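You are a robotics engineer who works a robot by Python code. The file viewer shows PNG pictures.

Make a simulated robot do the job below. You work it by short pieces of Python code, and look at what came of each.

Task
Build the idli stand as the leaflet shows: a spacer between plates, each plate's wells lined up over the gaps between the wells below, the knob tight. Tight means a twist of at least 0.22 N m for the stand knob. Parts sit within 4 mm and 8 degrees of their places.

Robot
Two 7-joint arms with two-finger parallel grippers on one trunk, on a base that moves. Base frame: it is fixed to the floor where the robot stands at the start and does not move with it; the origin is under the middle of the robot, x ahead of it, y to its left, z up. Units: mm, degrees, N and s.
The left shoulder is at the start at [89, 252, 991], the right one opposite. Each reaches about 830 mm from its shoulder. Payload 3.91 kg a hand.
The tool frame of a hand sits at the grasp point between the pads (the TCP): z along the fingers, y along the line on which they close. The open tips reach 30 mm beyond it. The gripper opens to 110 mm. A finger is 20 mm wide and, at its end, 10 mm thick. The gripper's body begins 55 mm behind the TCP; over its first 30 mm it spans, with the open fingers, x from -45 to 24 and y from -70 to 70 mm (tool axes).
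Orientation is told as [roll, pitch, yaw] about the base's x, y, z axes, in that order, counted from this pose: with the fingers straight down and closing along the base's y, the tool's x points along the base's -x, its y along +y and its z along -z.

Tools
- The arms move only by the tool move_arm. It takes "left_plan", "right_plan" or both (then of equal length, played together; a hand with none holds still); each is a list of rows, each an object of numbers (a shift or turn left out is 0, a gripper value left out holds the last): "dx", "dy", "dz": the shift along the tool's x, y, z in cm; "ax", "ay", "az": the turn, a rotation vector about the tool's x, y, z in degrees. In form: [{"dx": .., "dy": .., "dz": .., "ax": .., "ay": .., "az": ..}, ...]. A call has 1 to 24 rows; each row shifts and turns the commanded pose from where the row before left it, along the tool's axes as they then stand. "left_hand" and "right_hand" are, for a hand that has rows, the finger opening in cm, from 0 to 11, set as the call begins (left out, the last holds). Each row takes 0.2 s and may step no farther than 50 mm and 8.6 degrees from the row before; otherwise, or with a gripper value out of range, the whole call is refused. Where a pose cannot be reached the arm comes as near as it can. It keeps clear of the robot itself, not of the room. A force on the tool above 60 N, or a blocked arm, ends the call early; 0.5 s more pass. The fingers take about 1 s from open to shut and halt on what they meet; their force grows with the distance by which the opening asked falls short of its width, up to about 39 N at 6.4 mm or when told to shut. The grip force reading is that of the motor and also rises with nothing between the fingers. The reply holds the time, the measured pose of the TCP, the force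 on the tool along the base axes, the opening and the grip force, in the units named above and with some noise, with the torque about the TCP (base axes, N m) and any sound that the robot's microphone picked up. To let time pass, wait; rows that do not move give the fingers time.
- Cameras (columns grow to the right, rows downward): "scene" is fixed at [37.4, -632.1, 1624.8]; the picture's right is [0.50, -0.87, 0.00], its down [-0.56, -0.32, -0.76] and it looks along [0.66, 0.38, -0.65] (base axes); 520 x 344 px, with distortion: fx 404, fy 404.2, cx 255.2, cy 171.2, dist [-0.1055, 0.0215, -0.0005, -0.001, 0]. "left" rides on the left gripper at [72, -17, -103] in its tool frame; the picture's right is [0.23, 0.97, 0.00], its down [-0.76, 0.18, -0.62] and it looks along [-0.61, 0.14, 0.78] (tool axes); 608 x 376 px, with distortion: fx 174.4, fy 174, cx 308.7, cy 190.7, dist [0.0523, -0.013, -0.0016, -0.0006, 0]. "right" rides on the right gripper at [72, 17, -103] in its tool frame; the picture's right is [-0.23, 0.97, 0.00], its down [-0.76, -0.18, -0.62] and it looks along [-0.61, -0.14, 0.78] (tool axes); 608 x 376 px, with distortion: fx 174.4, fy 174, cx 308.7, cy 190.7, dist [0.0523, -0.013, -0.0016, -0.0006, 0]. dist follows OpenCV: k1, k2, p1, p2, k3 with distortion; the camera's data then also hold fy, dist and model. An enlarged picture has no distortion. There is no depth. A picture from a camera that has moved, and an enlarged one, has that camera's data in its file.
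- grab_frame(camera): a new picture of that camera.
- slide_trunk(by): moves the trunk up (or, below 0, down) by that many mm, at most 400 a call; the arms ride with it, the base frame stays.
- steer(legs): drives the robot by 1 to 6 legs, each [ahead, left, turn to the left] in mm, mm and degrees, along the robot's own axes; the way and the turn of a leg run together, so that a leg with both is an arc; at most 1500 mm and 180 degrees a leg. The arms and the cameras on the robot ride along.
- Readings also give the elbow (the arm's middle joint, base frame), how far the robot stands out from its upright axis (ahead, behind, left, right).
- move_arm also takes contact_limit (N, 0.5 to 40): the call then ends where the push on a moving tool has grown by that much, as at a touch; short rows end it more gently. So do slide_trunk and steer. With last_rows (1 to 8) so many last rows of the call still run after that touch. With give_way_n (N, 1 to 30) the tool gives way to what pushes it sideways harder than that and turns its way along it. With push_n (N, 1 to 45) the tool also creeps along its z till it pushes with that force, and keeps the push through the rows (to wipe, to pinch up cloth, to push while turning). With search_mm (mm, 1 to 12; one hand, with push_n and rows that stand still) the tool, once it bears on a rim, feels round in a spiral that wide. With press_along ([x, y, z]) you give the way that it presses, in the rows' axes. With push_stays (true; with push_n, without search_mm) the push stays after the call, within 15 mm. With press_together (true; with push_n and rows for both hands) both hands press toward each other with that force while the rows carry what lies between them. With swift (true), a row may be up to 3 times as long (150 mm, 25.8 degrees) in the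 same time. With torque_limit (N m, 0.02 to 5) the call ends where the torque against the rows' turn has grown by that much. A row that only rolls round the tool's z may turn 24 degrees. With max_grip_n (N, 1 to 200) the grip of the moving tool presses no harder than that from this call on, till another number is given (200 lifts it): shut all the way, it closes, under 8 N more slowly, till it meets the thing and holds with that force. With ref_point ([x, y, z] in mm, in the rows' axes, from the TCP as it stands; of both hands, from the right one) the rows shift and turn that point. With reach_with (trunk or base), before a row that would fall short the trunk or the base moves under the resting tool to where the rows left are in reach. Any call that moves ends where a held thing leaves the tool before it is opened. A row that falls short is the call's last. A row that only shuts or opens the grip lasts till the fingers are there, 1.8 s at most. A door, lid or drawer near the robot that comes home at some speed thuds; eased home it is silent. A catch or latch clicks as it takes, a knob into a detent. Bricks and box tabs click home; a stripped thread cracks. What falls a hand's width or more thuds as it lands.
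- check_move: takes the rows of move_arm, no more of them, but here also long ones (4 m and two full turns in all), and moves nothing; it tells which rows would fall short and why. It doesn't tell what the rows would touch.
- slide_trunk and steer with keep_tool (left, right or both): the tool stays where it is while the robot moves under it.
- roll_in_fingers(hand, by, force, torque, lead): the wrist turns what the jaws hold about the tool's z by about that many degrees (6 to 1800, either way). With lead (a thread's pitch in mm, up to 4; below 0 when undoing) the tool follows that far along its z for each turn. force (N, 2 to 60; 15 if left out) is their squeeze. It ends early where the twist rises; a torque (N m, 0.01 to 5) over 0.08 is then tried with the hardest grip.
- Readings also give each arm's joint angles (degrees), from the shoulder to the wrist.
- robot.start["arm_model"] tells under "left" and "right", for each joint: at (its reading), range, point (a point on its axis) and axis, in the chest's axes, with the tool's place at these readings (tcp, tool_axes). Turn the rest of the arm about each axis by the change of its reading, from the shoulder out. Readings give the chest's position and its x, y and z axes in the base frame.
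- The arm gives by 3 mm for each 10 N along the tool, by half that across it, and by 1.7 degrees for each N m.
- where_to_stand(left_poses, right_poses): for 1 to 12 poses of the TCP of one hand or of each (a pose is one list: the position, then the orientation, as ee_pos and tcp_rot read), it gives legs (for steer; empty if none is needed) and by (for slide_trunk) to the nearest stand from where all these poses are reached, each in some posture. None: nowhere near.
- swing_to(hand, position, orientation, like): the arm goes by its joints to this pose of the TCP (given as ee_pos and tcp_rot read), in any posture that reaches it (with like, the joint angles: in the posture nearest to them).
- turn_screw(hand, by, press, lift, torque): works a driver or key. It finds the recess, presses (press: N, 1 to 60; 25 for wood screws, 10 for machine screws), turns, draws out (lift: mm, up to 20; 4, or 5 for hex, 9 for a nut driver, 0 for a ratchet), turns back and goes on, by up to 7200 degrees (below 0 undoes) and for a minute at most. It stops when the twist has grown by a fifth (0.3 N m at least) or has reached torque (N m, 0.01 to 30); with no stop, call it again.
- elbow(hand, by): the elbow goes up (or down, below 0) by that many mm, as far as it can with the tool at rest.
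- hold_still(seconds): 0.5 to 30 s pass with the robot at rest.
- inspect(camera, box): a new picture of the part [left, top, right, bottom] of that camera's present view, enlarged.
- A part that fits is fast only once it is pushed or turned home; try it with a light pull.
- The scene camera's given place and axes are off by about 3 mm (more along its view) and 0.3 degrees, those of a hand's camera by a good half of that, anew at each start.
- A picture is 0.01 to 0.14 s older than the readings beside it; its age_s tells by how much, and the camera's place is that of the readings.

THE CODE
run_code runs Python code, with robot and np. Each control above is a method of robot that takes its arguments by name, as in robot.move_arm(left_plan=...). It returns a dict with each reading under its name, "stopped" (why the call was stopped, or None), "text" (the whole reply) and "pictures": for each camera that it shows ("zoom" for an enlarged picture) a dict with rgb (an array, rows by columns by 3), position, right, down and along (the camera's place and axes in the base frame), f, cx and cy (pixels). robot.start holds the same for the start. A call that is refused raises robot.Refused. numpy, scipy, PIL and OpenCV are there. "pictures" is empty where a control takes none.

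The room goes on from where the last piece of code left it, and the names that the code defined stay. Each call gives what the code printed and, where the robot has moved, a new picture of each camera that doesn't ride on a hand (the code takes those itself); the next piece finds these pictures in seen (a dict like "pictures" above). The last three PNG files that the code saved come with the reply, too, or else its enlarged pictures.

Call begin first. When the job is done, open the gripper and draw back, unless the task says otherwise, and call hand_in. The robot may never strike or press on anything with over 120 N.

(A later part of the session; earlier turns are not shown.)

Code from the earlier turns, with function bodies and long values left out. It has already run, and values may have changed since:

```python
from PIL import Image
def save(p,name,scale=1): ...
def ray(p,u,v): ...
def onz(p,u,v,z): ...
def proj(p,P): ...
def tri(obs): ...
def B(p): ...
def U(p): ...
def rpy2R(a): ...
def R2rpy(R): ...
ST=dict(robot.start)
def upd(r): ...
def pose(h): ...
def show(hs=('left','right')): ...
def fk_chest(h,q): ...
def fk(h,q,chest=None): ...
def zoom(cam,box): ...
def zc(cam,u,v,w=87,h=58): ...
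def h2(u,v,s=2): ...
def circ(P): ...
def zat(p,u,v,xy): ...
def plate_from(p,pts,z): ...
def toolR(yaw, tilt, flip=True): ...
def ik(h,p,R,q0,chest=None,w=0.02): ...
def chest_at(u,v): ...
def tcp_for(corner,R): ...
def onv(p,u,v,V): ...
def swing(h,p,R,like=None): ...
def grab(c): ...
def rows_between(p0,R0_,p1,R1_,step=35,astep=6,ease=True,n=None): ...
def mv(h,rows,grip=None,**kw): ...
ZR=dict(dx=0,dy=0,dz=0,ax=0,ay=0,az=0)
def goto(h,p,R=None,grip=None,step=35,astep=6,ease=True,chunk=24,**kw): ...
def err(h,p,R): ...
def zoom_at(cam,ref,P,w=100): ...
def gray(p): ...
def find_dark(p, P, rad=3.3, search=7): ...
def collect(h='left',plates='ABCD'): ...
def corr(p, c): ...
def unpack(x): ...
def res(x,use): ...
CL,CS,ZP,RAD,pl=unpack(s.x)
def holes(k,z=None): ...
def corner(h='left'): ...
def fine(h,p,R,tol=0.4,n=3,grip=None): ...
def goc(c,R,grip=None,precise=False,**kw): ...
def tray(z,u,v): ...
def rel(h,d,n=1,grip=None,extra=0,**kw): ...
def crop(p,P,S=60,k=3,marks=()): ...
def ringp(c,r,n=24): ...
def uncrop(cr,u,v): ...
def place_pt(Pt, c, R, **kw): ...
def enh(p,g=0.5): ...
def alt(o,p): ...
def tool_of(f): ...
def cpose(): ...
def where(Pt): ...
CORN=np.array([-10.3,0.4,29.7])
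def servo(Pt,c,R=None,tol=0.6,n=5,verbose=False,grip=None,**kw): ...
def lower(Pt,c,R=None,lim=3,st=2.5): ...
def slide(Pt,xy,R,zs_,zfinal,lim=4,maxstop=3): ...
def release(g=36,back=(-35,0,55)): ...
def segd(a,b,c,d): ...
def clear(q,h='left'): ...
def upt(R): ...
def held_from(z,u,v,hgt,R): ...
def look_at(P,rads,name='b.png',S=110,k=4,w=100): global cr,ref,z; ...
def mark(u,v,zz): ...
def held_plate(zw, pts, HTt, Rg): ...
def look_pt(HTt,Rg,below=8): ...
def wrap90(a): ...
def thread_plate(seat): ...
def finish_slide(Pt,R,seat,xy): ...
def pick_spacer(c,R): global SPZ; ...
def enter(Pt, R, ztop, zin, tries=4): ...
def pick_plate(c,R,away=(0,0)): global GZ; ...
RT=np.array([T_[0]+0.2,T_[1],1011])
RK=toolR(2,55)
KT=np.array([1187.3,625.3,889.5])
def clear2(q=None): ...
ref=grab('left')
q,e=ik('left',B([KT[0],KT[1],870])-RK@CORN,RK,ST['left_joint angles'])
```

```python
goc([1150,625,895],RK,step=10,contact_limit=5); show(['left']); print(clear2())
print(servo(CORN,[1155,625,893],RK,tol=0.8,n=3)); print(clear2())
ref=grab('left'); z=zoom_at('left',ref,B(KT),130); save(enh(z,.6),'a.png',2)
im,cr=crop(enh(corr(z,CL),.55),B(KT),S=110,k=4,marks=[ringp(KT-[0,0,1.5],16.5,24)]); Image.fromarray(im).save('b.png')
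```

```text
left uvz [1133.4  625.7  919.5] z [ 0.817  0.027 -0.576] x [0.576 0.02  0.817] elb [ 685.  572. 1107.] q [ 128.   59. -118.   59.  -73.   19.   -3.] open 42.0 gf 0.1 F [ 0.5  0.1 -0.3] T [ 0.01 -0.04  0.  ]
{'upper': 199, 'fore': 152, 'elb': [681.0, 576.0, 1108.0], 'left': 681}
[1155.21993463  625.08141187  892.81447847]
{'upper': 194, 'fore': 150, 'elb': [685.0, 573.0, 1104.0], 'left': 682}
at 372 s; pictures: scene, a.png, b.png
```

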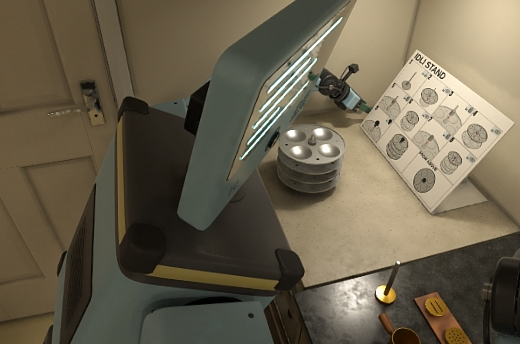

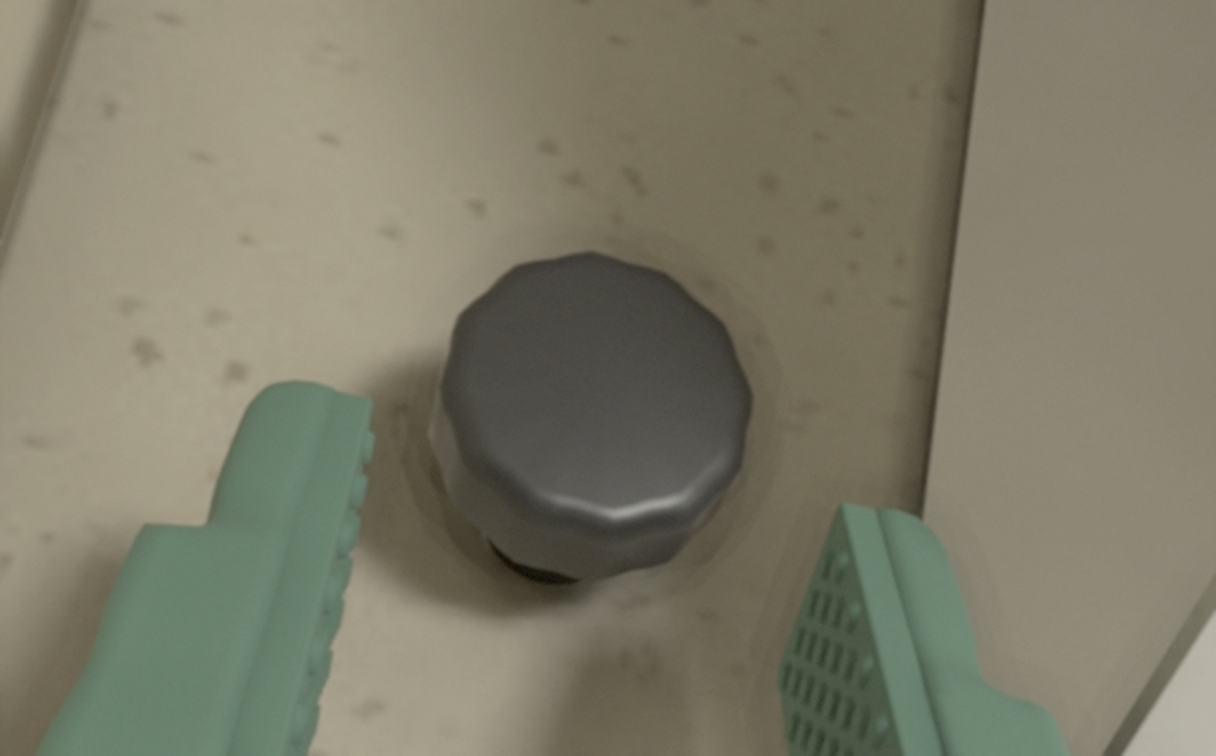

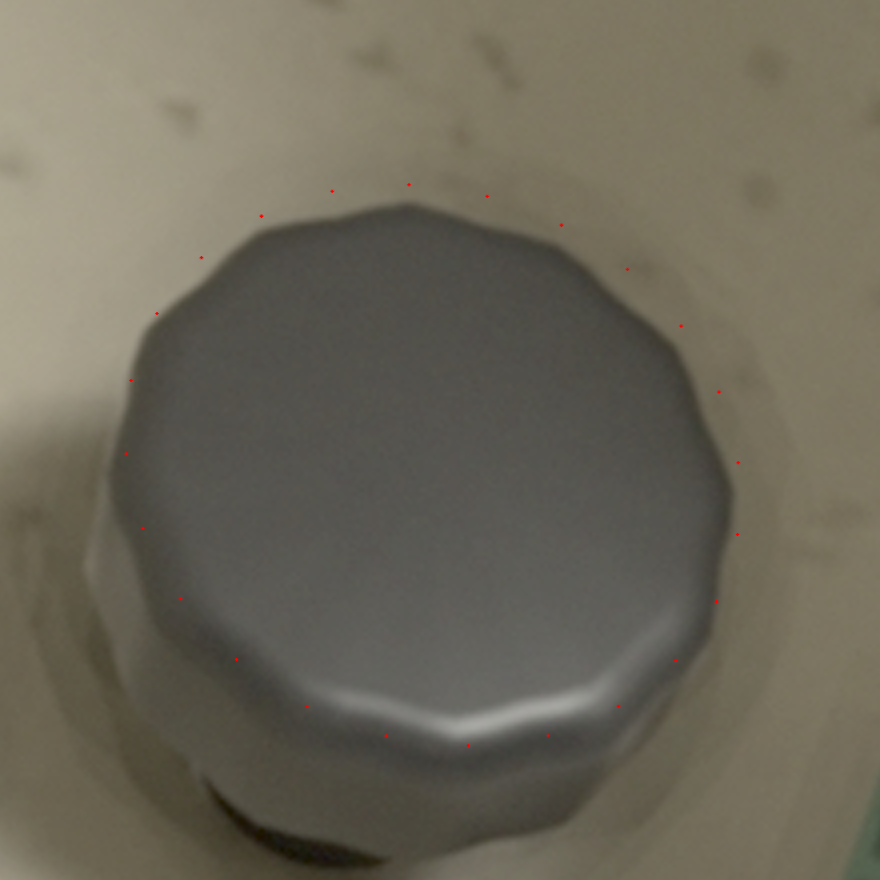

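```python
KT=np.array([1186.5,625.7,889.5])
r=lower(CORN,[1172,625.8,880],RK,lim=3,st=2); print(clear2())
if not r['stopped']: r=lower(CORN,[1186.5,625.8,871],RK,lim=3,st=2); print(clear2())
ref=grab('left'); z=zoom_at('left',ref,B(KT),130); save(enh(z,.6),'a.png',2)
w=where(CORN)
if not r['stopped'] and abs(w[1]-625.8)<2:
    mv('left',[ZR]*3,grip=0); show(['left']); KG=where(CORN); print(KG)
    rel('left',[0,0,12],n=3); show(['left'])
    ref=grab('left'); z=zoom_at('left',ref,B(KT+[0,0,12]),130); save(enh(z,.6),'b.png',2)
```

```text
at [1172.1  625.3  877.4] F [ 0.4 -0.1  0.1] T [-0.02 -0.01  0.01] 
{'upper': 170, 'fore': 136, 'elb': [702.0, 559.0, 1086.0], 'left': 682}
at [1185.4  625.9  871.2] F [ 1.1 -0.6  0.3] T [-0.01 -0.02 -0.05] 
{'upper': 147, 'fore': 121, 'elb': [719.0, 544.0, 1075.0], 'left': 681}
left uvz [1167.4  626.6  897.7] z [ 0.818  0.032 -0.575] x [0.575 0.015 0.818] elb [ 719.  546. 1076.] q [ 117.   51. -106.   43.  -62.   22.  -19.] open 31.9 gf 39.2 F [ 0.3 -0.4 -0.5] T [0.   0.   0.03]
[1185.65955762  625.71522272  871.54053667]
left uvz [1164.5  625.9  909.7] z [ 0.818  0.032 -0.575] x [0.575 0.014 0.818] elb [ 719.  546. 1081.] q [ 119.   52. -107.   44.  -63.   23.  -17.] open 31.9 gf 38.7 F [-0.3 -0.1  0.1] T [-0.03 -0.    0.  ]
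at 379 s; pictures: scene, a.png, b.png
```

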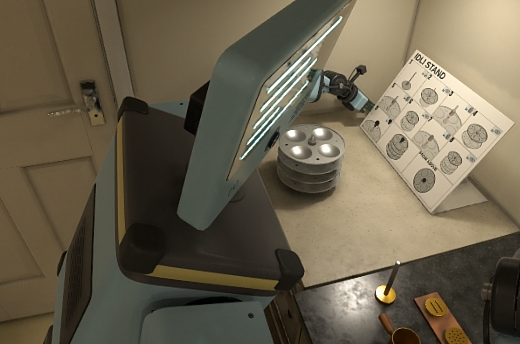

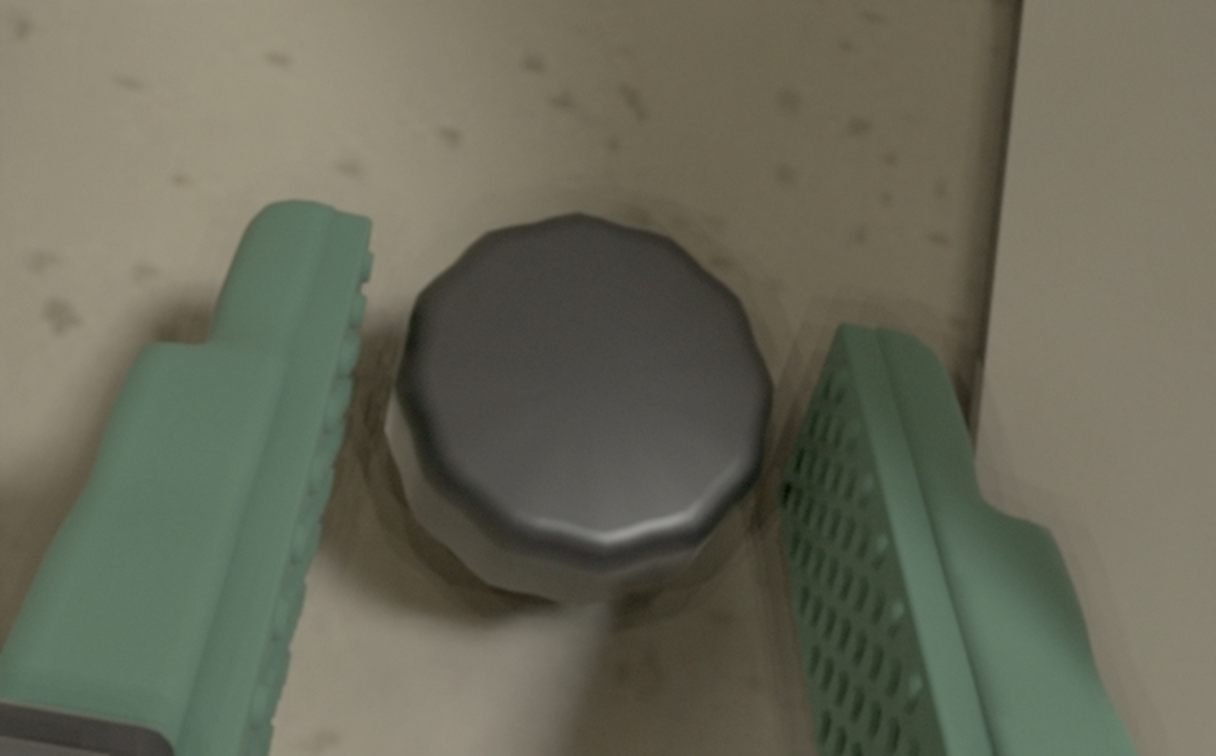

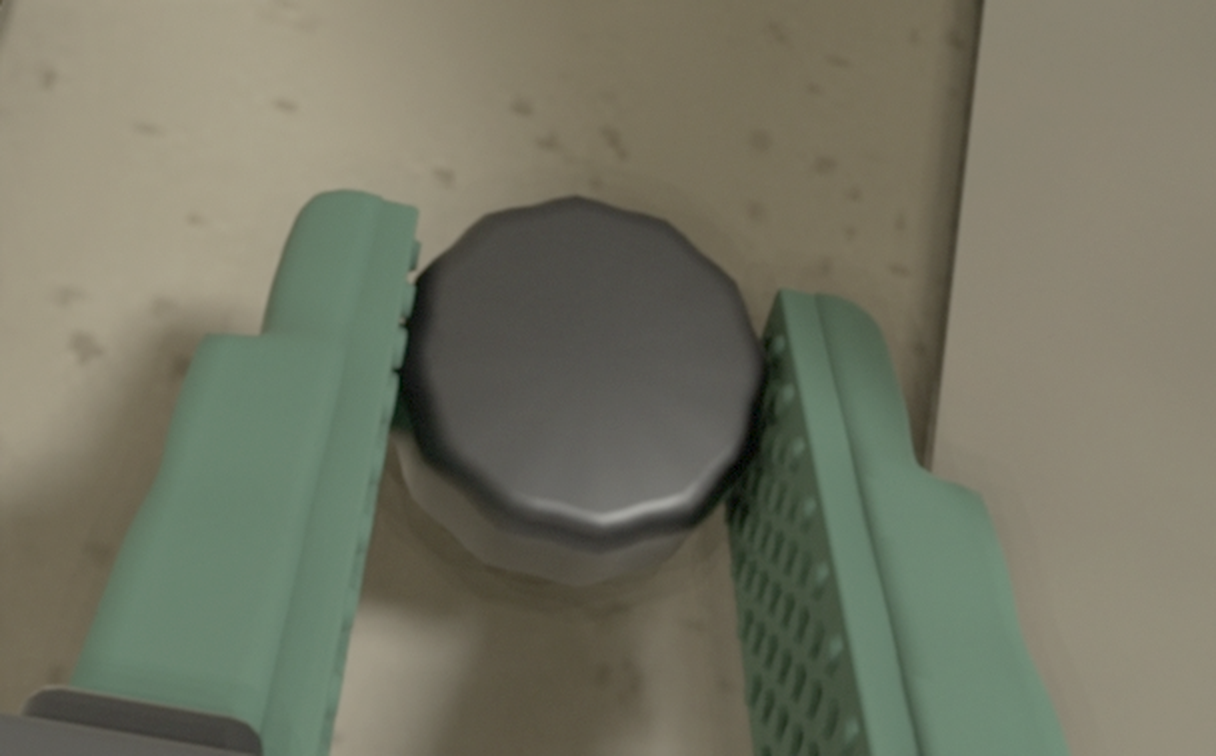

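```python
goc([1135,622,915],RK,step=10); show(['left']); print(clear2())
r=upd(robot.steer(legs=[[-25,-38,0]],keep_tool='both')); show(['left']); print(U(ST['chest position']),clear2())
goc([1060,590,980],RK,step=20); show(['left']); print(clear2())
r=upd(robot.slide_trunk(by=120,keep_tool='both')); show(); print(U(ST['chest position']),clear2())
ref=grab('left'); save(ref,'a.png',2)
```

```text
left uvz [1117.9  622.1  939.9] z [ 0.818  0.032 -0.575] x [0.575 0.021 0.818] elb [ 665.  588. 1118.] q [ 133.   63. -121.   66.  -81.   21.    5.] open 31.9 gf 39.4 F [ 0.6  0.  -0.4] T [-0.01  0.01 -0.01]
{'upper': 218, 'fore': 163, 'elb': [662.0, 587.0, 1120.0], 'left': 678}
left uvz [1118.3  622.3  939.9] z [ 0.818  0.03  -0.575] x [0.575 0.021 0.818] elb [ 669.  526. 1096.] q [ 122.   57. -106.   46.  -62.   27.  -21.] open 31.9 gf 38.9 F [0.2 0.2 0.4] T [-0.05  0.02 -0.01]
[ 446.67935368   13.50573952 1104.9       ] {'upper': 177, 'fore': 135, 'elb': [671.0, 528.0, 1094.0], 'left': 676}
left uvz [1040.7  590.  1003.7] z [ 0.818  0.031 -0.575] x [0.575 0.022 0.818] elb [ 579.  577. 1131.] q [ 144.   74. -118.   80.  -93.   32.   12.] open 31.9 gf 38.8 F [-0.3 -0.1 -0.3] T [ 0.04  0.02 -0.02]
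{'upper': 267, 'fore': 171, 'elb': [577.0, 578.0, 1130.0], 'left': 656}
left uvz [1042.1  588.4 1003.4] z [ 0.817  0.029 -0.576] x [0.576 0.02  0.817] elb [ 604.  550. 1229.] q [ 111.   62. -123.   64.  -77.   12.    3.] open 31.9 gf 38.8 F [0.1 0.  0.4] T [ 0.03  0.01 -0.02]
right uvz [ 886.8 -280.7 1168.8] z [ 0.634  0.117 -0.765] x [0.754 0.126 0.644] elb [ 607. -507. 1147.] q [  75.   56.  -35.  122. -118.   93.   39.] open 110.3 gf 0.3 F [ 0.6  1.3 -0.2] T [0.01 0.01 0.02]
[ 403.68726138   13.08147545 1231.3       ] {'upper': 317, 'fore': 170, 'elb': [602.0, 547.0, 1228.0], 'left': 642}
at 387 s; pictures: scene, a.png
```

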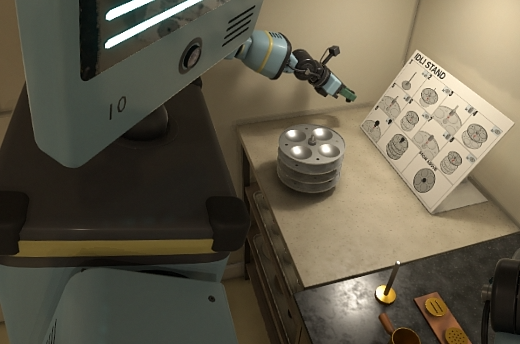

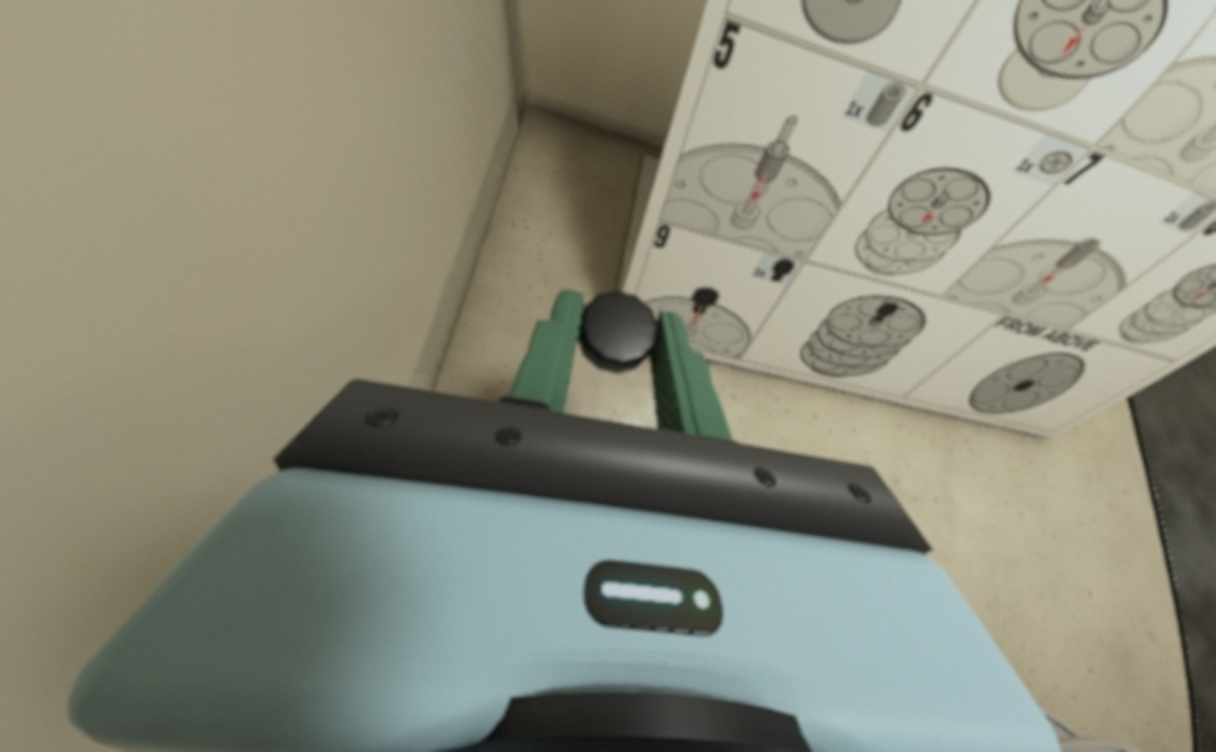

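```python
goc([990,520,1075],toolR(0,38),step=25); show(['left']); print(clear2())
goc([920,280,1075],toolR(-5,45),step=25); show(['left']); print(clear2())
RK2=toolR(-8,55)
goc([885,165,1000],RK2,step=25); show(['left']); print(clear2())
goc([885,165,885],RK2,step=20); show(['left']); print(clear2())
r=lower(CORN,[885,165,865],RK2,lim=2.5,st=1.0); KW=where(CORN)
zs=zc('scene',352,225); save(enh(zs,.7),'c.png',2)
```

```text
left uvz [ 977.8  522.4 1106.1] z [ 0.62   0.001 -0.785] x [ 0.785 -0.001  0.62 ] elb [ 556.  567. 1274.] q [ 130.   70. -118.   86.  -93.   49.   19.] open 31.9 gf 38.8 F [ 0.2  0.8 -0.7] T [-0.   -0.01  0.  ]
{'upper': 372, 'fore': 269, 'elb': [555.0, 569.0, 1271.0], 'left': 634}
left uvz [ 905.8  279.2 1104.9] z [ 0.706 -0.059 -0.706] x [ 0.703 -0.059  0.708] elb [ 599.  540. 1296.] q [ 132.   60. -118.  125. -126.   58.   73.] open 31.9 gf 39.4 F [-0.6 -0.  -0.5] T [-0.04  0.03 -0.02]
{'upper': 360, 'fore': 251, 'elb': [600.0, 541.0, 1295.0], 'left': 614}
left uvz [ 868.   171.3 1026.1] z [ 0.81  -0.121 -0.574] x [ 0.568 -0.079  0.819] elb [ 679.  482. 1246.] q [ 113.   45. -118.  132. -160.   71.  102.] open 31.9 gf 38.8 F [0.1 0.  0. ] T [-0.01  0.03  0.  ]
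{'upper': 275, 'fore': 191, 'elb': [680.0, 480.0, 1243.0], 'left': 554}
left uvz [869.2 169.8 997.1] z [ 0.805 -0.111 -0.582] x [ 0.576 -0.081  0.813] elb [ 696.  453. 1268.] q [ 117.   38. -129.  130. -164.   69.  112.] open 31.9 gf 38.9 F [ 0.3  0.4 -0.3] T [ 0.04  0.   -0.02]
{'upper': 288, 'fore': 179, 'elb': [695.0, 454.0, 1266.0], 'left': 530}
at [888.1 167.1 925.1] F [ 0.1  0.2 -0.6] T [ 0.02  0.01 -0.01]
at 399 s; pictures: scene, c.png
```

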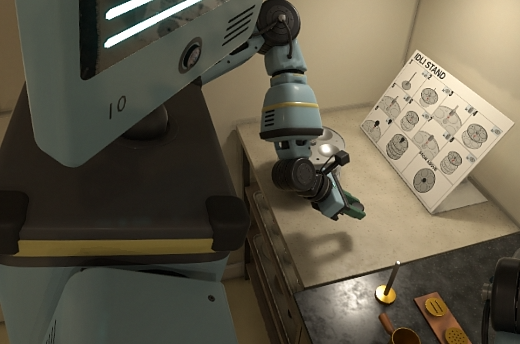

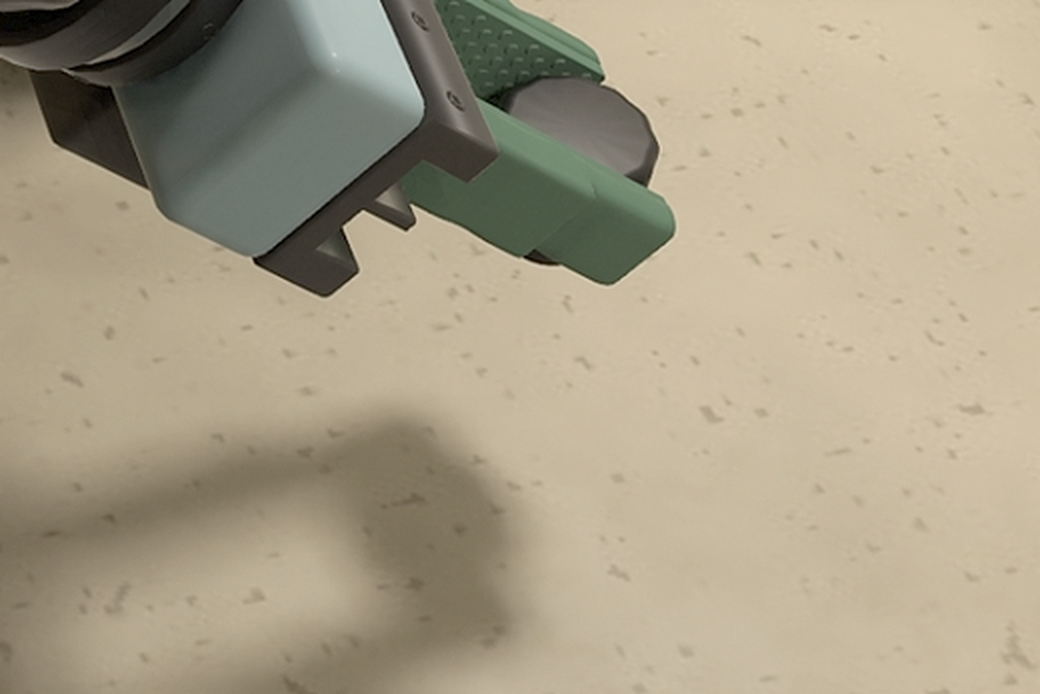

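```python
print(ST['text']); show(['left'])
for yaw in (-8,-25,-40):
  for pt in ([885,165],[930,140]):
    R=toolR(yaw,55); q,e=ik('left',B([*pt,871])-R@CORN,R,ST['left_joint angles']); print(yaw,pt,q.round(),round(e,1),clear2(q),clear(q)['wr'])
```

```text
time_s: 399.4
left_ee_pos: [735.4, -496.6, 951.3]
left_tcp_rot: [-3.0, 51.6, 126.5]
left_ft_force: [0.2, 0.1, -0.6]
left_wrist_torque: [0.02, -0.01, -0.01]
left_opening: 31.9
left_grasp_force: 39.2
left_joint angles: [124.8, 22.3, -146.4, 125.2, -163.8, 64.7, 132.3]
left_elbow: [780.9, -248.9, 1308.4]
left hand out of reach, approached as far as the arm can: row 19 (row 19: joint 3, 5 at its end (1 is at the shoulder); short by 6.0 mm and 1.0 degrees)
right_ee_pos: [427.1, -826.6, 1171.9]
right_tcp_rot: [-0.5, 40.2, 144.4]
right_ft_force: [0.3, -0.3, 0.5]
right_wrist_torque: [-0.02, -0.02, -0.03]
right_opening: 110.3
right_grasp_force: 0.1
right_joint angles: [75.0, 56.6, -35.0, 122.5, -117.5, 93.1, 39.3]
right_elbow: [71.6, -786.7, 1149.3]
left joints allow a turn about the tool's z of: [300.0, -60.0]
trunk travel left (down, up): [-480.0, 35.0]
robot x, y, heading: [285.5, -268.1, -45.0]
stands out: [532.0, 280.0, 437.0, 600.0]
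chest position: [295.0, -275.4, 1232.2]
chest axes: [[0.6824, -0.6828, -0.261], [0.7073, 0.7069, -0.0001], [0.1846, -0.1845, 0.9653]]
stops so far: 1
left uvz [871.2 168.9 951.3] z [ 0.782 -0.064 -0.62 ] x [ 0.614 -0.092  0.784] elb [ 728.  376. 1308.] q [ 125.   22. -146.  125. -164.   65.  132.] open 31.9 gf 39.2 F [ 0.1  0.2 -0.6] T [ 0.02  0.01 -0.01]
-8 [885, 165] [ 118.   16. -147.  119. -164.   67.  136.] 35.3 {'upper': 284, 'fore': 153, 'elb': [745.0, 343.0, 1274.0], 'left': 449} [723.0, 161.0, 1026.0]
-8 [930, 140] [ 117.   13. -147.  110. -164.   60.  136.] 21.0 {'upper': 281, 'fore': 145, 'elb': [749.0, 323.0, 1271.0], 'left': 449} [764.0, 148.0, 1017.0]
-25 [885, 165] [  24.   32.  -31.  119. -164.   54.   20.] 0.2 {'upper': 271, 'fore': 94, 'elb': [492.0, 429.0, 944.0], 'left': 449} [728.0, 239.0, 1006.0]
-25 [930, 140] [  35.   31.  -40.  110. -164.   52.   25.] 0.4 {'upper': 215, 'fore': 82, 'elb': [547.0, 419.0, 957.0], 'left': 449} [773.0, 214.0, 1006.0]
-40 [885, 165] [  71.   56.  -90.  115. -164.   28.   54.] 0.1 {'upper': 233, 'fore': 50, 'elb': [598.0, 524.0, 1108.0], 'left': 449} [752.0, 277.0, 1005.0]
-40 [930, 140] [  82.   48. -100.  106. -164.   25.   62.] 0.0 {'upper': 198, 'fore': 41, 'elb': [646.0, 493.0, 1126.0], 'left': 449} [797.0, 252.0, 1005.0]
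at 399 s; pictures: none, as the robot has not moved
```

```python
def short(): 
    return [l for l in ST['text'].split('\n') if 'reach' in l or 'sound' in l or 'heard' in l]
goc([900,175,1075],toolR(-8,45),step=20); show(['left']); print(clear2(),short())
goc([930,330,1080],toolR(-5,42),step=25); show(['left']); print(clear2(),short())
goc([930,565,1075],toolR(0,42),step=25); show(['left']); print(clear2(),short())
for yaw in (-5,5):
  for pt in ([900,570],[930,570]):
    R=toolR(yaw,55); q,e=ik('left',B([*pt,871])-R@CORN,R,ST['left_joint angles']); print(yaw,pt,q.round(),round(e,1),clear2(q),clear(q)['wr'])
    R=toolR(yaw,0); q,e=ik('left',B([*pt,900]),R,ST['left_joint angles']); print('   vert',q.round(),round(e,1),clear2(q),clear(q)['wr'])
```

```text
left uvz [ 884.6  177.1 1103.4] z [ 0.702 -0.101 -0.705] x [ 0.699 -0.088  0.71 ] elb [ 656.  471. 1351.] q [ 137.   42. -124.  128. -128.   59.   93.] open 31.9 gf 39.0 F [-0.1 -0.8  0. ] T [-0.01 -0.01  0.02]
{'upper': 366, 'fore': 271, 'elb': [658.0, 468.0, 1350.0], 'left': 543} []
left uvz [ 920.4  333.8 1110.5] z [ 0.667 -0.057 -0.743] x [ 0.74  -0.067  0.669] elb [ 576.  556. 1297.] q [ 138.   65. -123.  119. -116.   54.   59.] open 31.9 gf 38.7 F [-0.1  0.6  0. ] T [-0.01  0.01 -0.03]
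{'upper': 374, 'fore': 261, 'elb': [573.0, 556.0, 1296.0], 'left': 631} []
left uvz [ 916.4  564.7 1103.5] z [ 0.664  0.001 -0.748] x [0.748 0.003 0.664] elb [ 481.  593. 1243.] q [ 135.   84. -118.   96.  -96.   50.   14.] open 31.9 gf 39.4 F [-1.1 -0.4  0.3] T [-0.01 -0.01 -0.03]
{'upper': 394, 'fore': 277, 'elb': [483.0, 594.0, 1243.0], 'left': 652} []
-5 [900, 570] [ 117.   80. -146.   91.  -68.   -9.  -17.] 0.1 {'upper': 376, 'fore': 152, 'elb': [502.0, 590.0, 1217.0], 'left': 652} [727.0, 586.0, 1005.0]
   vert [ 106.   59. -120.   61.  -75.   65.   -6.] 0.0 {'upper': 293, 'fore': 148, 'elb': [619.0, 536.0, 1213.0], 'left': 652} [900.0, 570.0, 1090.0]
-5 [930, 570] [  68.   79.  -85.   85. -126.    3.   32.] 0.1 {'upper': 360, 'fore': 139, 'elb': [497.0, 587.0, 1173.0], 'left': 652} [757.0, 586.0, 1006.0]
   vert [ 102.   52. -115.   50.  -73.   68.  -11.] 0.0 {'upper': 259, 'fore': 152, 'elb': [647.0, 512.0, 1199.0], 'left': 652} [930.0, 570.0, 1090.0]
5 [900, 570] [  23.   80.  -37.   96. -164.   18.   69.] 0.1 {'upper': 376, 'fore': 127, 'elb': [458.0, 590.0, 1153.0], 'left': 652} [727.0, 555.0, 1006.0]
   vert [ 106.   59. -120.   61.  -74.   65.    4.] 0.0 {'upper': 293, 'fore': 148, 'elb': [619.0, 536.0, 1214.0], 'left': 652} [900.0, 570.0, 1090.0]
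5 [930, 570] [  54.   78.  -68.   91. -164.   16.   73.] 0.1 {'upper': 358, 'fore': 111, 'elb': [491.0, 586.0, 1159.0], 'left': 652} [757.0, 555.0, 1006.0]
   vert [ 102.   52. -116.   50.  -72.   67.   -1.] 0.0 {'upper': 259, 'fore': 152, 'elb': [647.0, 512.0, 1199.0], 'left': 652} [930.0, 570.0, 1090.0]
at 407 s; pictures: scene
```

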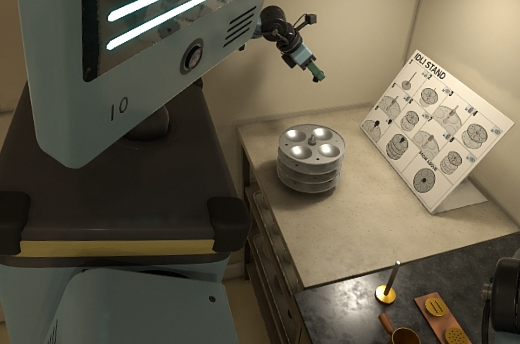

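```python
r=upd(robot.slide_trunk(by=-100,keep_tool='both')); show(['left']); print(U(ST['chest position']),clear2())
RK2=toolR(-14,55); p0,R0_=pose('left')
rows=rows_between(p0,R0_,B([935,560,980])-RK2@CORN,RK2,step=25)+rows_between(B([935,560,980])-RK2@CORN,RK2,B([935,560,868])-RK2@CORN,RK2,step=25)
print(robot.check_move(left_plan=rows)['text'])
q,e=ik('left',B([935,560,871])-RK2@CORN,RK2,ST['left_joint angles']); print(q.round(),round(e,1),clear2(q),clear(q)['wr'])
```

```text
left uvz [ 916.3  564.1 1102.6] z [ 0.665 -0.002 -0.747] x [0.747 0.001 0.665] elb [ 502.  597. 1133.] q [ 155.   87. -106.   98.  -93.   70.   12.] open 31.9 gf 39.7 F [0.1 1.6 0.1] T [-0.01  0.01  0.  ]
[ 442.43671299   13.36431816 1125.5       ] {'upper': 313, 'fore': 272, 'elb': [502.0, 596.0, 1137.0], 'left': 652}
every row is in reach
[ 141.   93. -130.   97.  -71.   19.  -27.] 0.0 {'upper': 318, 'fore': 151, 'elb': [472.0, 599.0, 1100.0], 'left': 652} [766.0, 602.0, 1005.0]
at 410 s; pictures: scene
```

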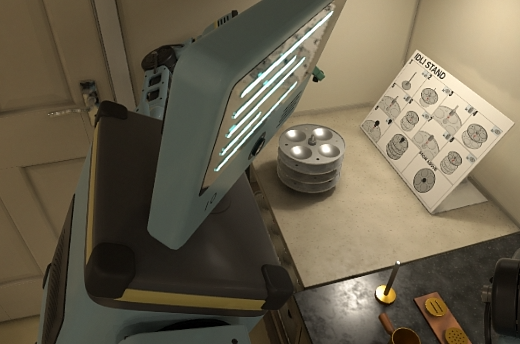

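```python
goc([935,560,980],RK2,step=25); show(['left']); print(clear2(),short())
goc([935,560,884],RK2,step=20); show(['left']); print(clear2(),short())
r=lower(CORN,[935,560,865],RK2,lim=2.5,st=1.0); KW=where(CORN); print(short())
ref=grab('left'); z=zoom_at('left',ref,B(KW+[0,0,15]),130); save(enh(z,.6),'a.png',2)
```

```text
left uvz [ 919.1  564.3 1006.2] z [ 0.798 -0.196 -0.569] x [ 0.551 -0.142  0.822] elb [ 459.  602. 1103.] q [ 144.   96. -113.  100.  -80.   38.  -15.] open 31.9 gf 38.8 F [ 0.7  0.1 -0.3] T [-0.02 -0.01  0.02]
{'upper': 323, 'fore': 195, 'elb': [459.0, 599.0, 1102.0], 'left': 677} []
left uvz [915.3 566.5 908.9] z [ 0.792 -0.195 -0.579] x [ 0.561 -0.143  0.815] elb [ 468.  600. 1103.] q [ 134.   94. -121.   98.  -74.   21.  -24.] open 31.9 gf 38.9 F [ 0.5  0.4 -0.6] T [ 0.03 -0.03 -0.02]
{'upper': 320, 'fore': 154, 'elb': [467.0, 599.0, 1102.0], 'left': 682} []
at [934.9 560.7 872.4] F [-0.4  0.1 -0.1] T [ 0.01 -0.02  0.  ] STOP
[]
at 416 s; pictures: scene, a.png
```

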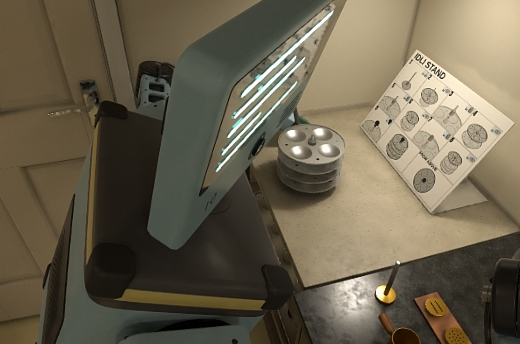

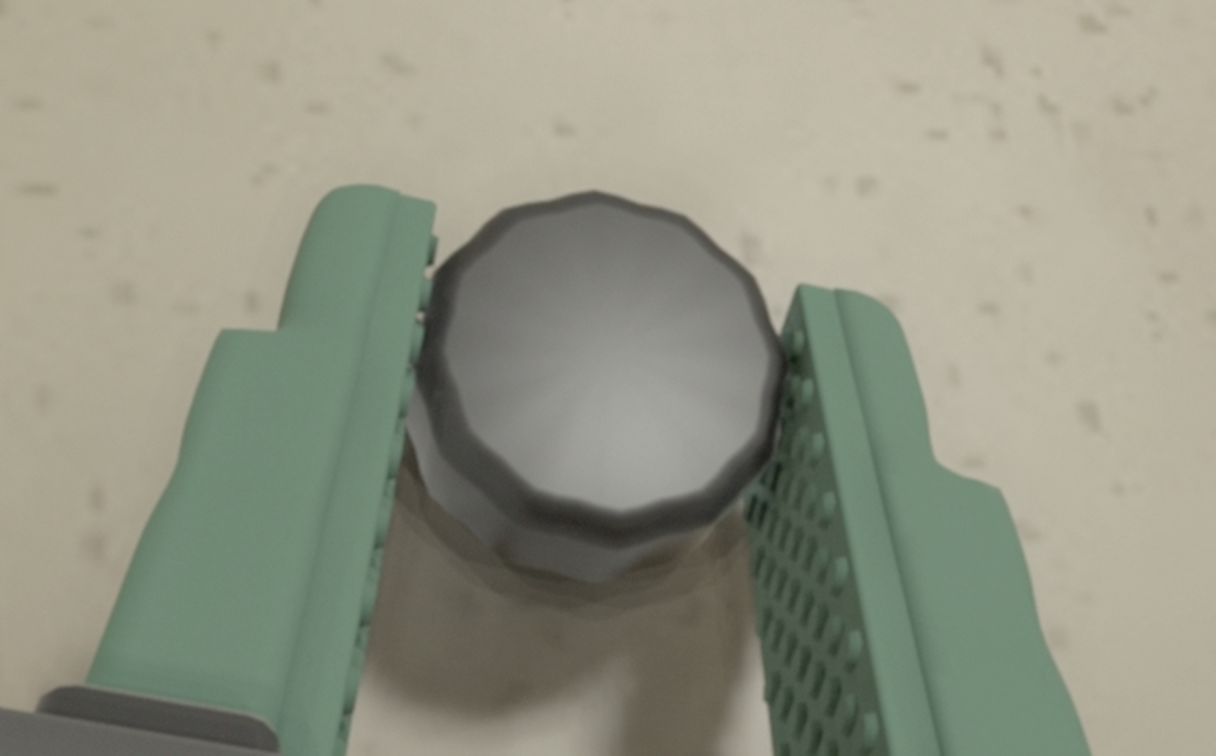

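```python
mv('left',[ZR]*4,grip=54); rel('left',[0,0,40],n=5)
ref=grab('left'); z=zoom_at('left',ref,B(KW+[0,0,17]),130); save(enh(z,.6),'b.png',2); KZ4=z
goc([935,560,1000],toolR(-8,35),step=20); show(['left']); print(clear2(),short())
r=upd(robot.slide_trunk(by=70,keep_tool='both')); print(U(ST['chest position']))
RV=toolR(-14,0); TIP=np.array([0,0.4,29.7])
place_pt(TIP,[935,560,960],RV,step=20); show(['left']); print(clear2(),short())
place_pt(TIP,[935,560,910],RV,step=15); show(['left']); print(clear2(),short())
K0=np.array([KW[0]+1,KW[1],889.5])
ref=grab('left'); z=zoom_at('left',ref,B(K0),130); save(enh(z,.6),'a.png',2)
im,cr=crop(enh(corr(z,CL),.55),B(K0),S=110,k=4,marks=[ringp(K0-[0,0,1.5],17,24)]); Image.fromarray(im).save('c.png')
```

```text
left uvz [ 926.1  561.7 1029.3] z [ 0.569 -0.084 -0.818] x [ 0.81  -0.115  0.575] elb [ 514.  595. 1131.] q [ 140.   85. -101.   94.  -88.   65.    1.] open 53.8 gf 0.2 F [-0.3 -0.8 -0.3] T [ 0.02 -0.01 -0.01]
{'upper': 306, 'fore': 225, 'elb': [515.0, 594.0, 1131.0], 'left': 654} []
[ 421.15279887   14.8492424  1199.6       ]
left uvz [935.4 560.6 989.7] z [ 0.004  0.001 -1.   ] x [ 0.97  -0.242  0.003] elb [ 630.  535. 1229.] q [ 123.   59. -116.   63.  -77.   80.  -13.] open 53.8 gf 0.0 F [0.1 0.4 0.3] T [-0.01 -0.01 -0.01]
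{'upper': 297, 'fore': 219, 'elb': [631.0, 536.0, 1229.0], 'left': 620} []
left uvz [935.4 558.2 940.2] z [-0.006  0.003 -1.   ] x [ 0.971 -0.24  -0.007] elb [ 641.  531. 1206.] q [ 117.   58. -116.   61.  -76.   74.  -14.] open 53.8 gf 0.0 F [ 0.6  0.1 -1.1] T [ 0.02 -0.05  0.  ]
{'upper': 277, 'fore': 177, 'elb': [640.0, 531.0, 1208.0], 'left': 618} []
at 426 s; pictures: scene, b.png, a.png, c.png
```

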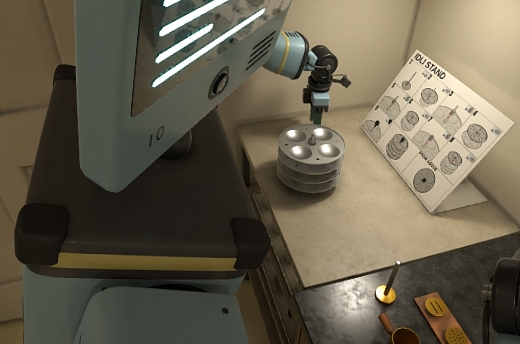

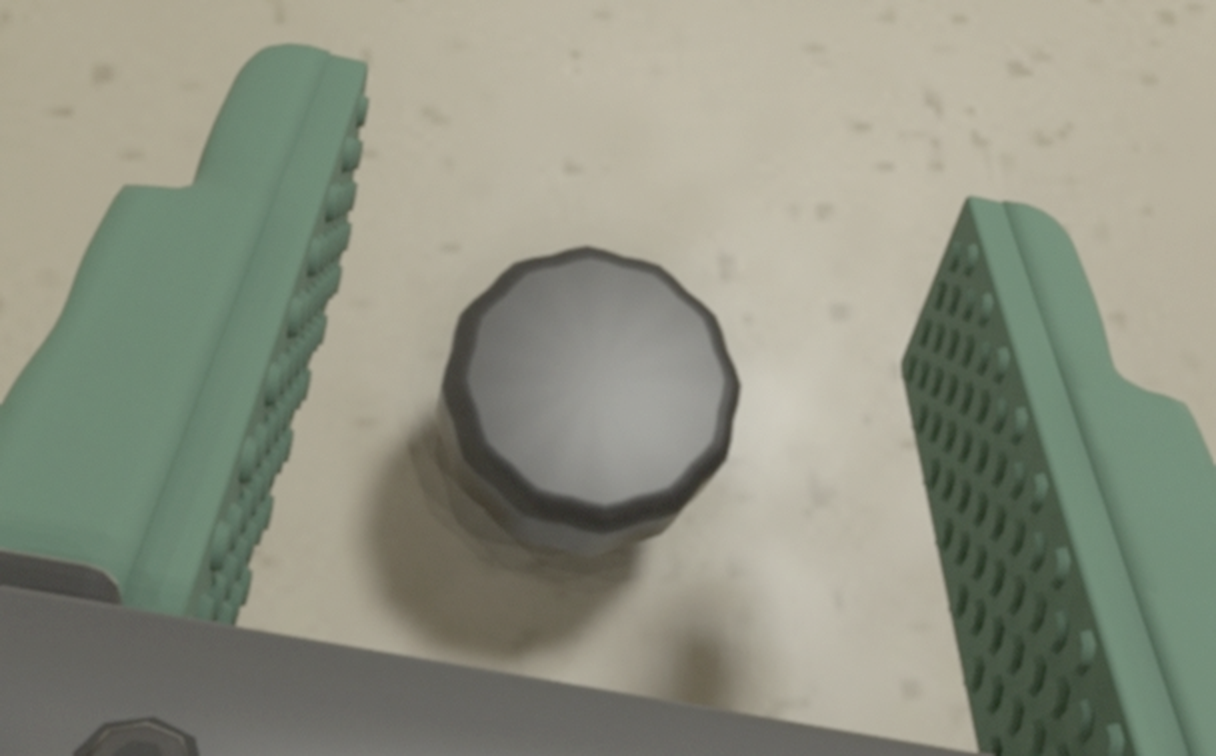

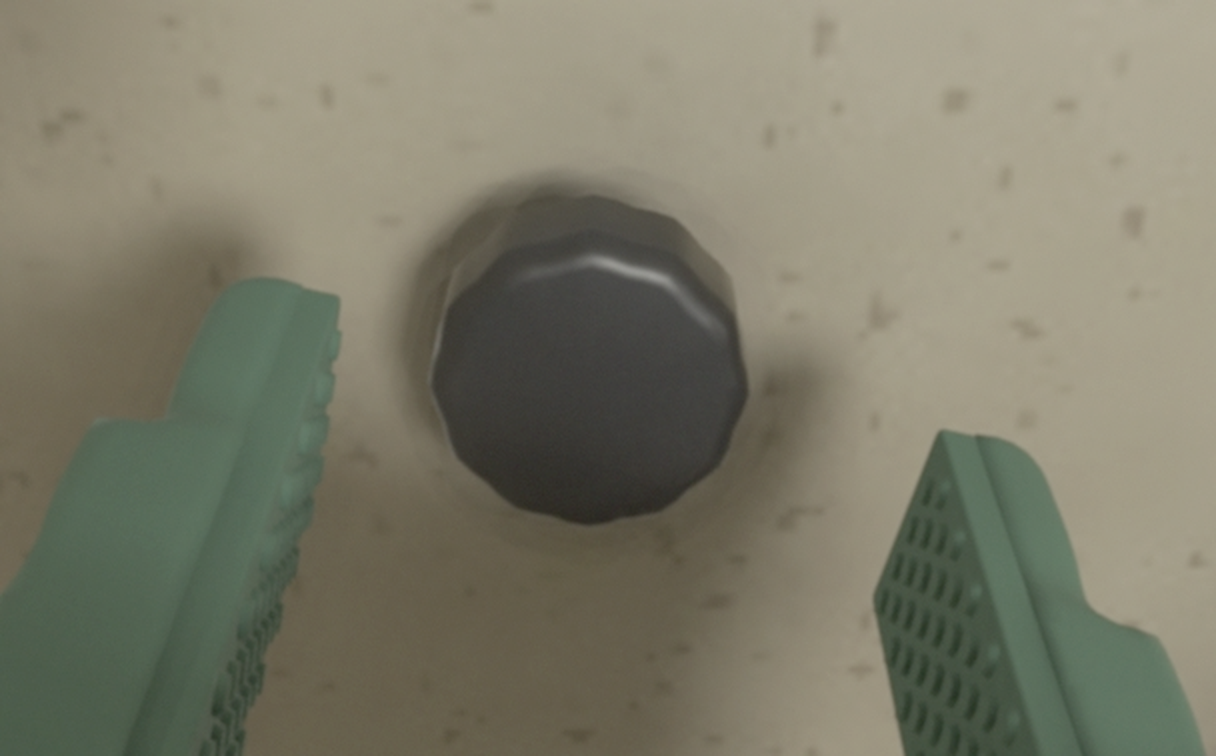

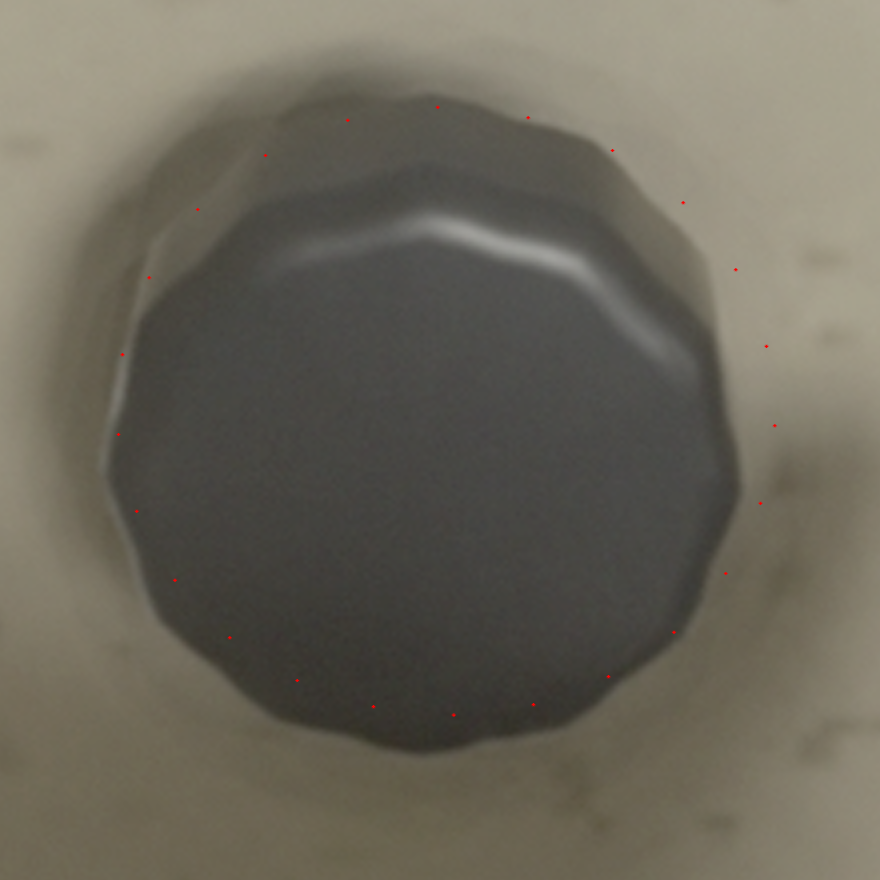

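```python
X,e=tri([(corr(z,CL),*uncrop(cr,427,481)),(corr(KZ4,CL),*h2(595,386))]); KC=U(X); print(KC,e)
print([mark(*a,KC[2]).round(1) for a in [(108,472),(741,490),(430,165),(425,755)]])
print(servo(TIP,[KC[0],KC[1],897],RV,tol=0.6,grip=46))
r=lower(TIP,[KC[0],KC[1],872],RV,lim=3,st=2)
print(servo(TIP,[KC[0],KC[1],872],RV,tol=0.6,n=6))
ref=grab('left'); z=zoom_at('left',ref,B(KC),130); save(enh(z,.6),'a.png',2)
im,cr=crop(enh(corr(z,CL),.55),B(KC),S=120,k=4,marks=[ringp(KC,17,24)]); Image.fromarray(im).save('c.png')
```

```text
[933.40543607 561.81277981 888.69721528] [np.float64(0.06995791821895729), np.float64(0.0699579182189488)]
[array([934.1, 578.3, 888.7]), array([932.6, 545.4, 888.7]), array([950.3, 561.1, 888.7]), array([916.8, 562.3, 888.7])]
[933.7799172  561.55327958 897.71543628]
at [935.  562.8 871.9] F [-0.4 -0.4  0.9] T [ 0.02 -0.02 -0.01] 
[933.02201009 561.69052027 872.04673647]
at 432 s; pictures: scene, a.png, c.png
```

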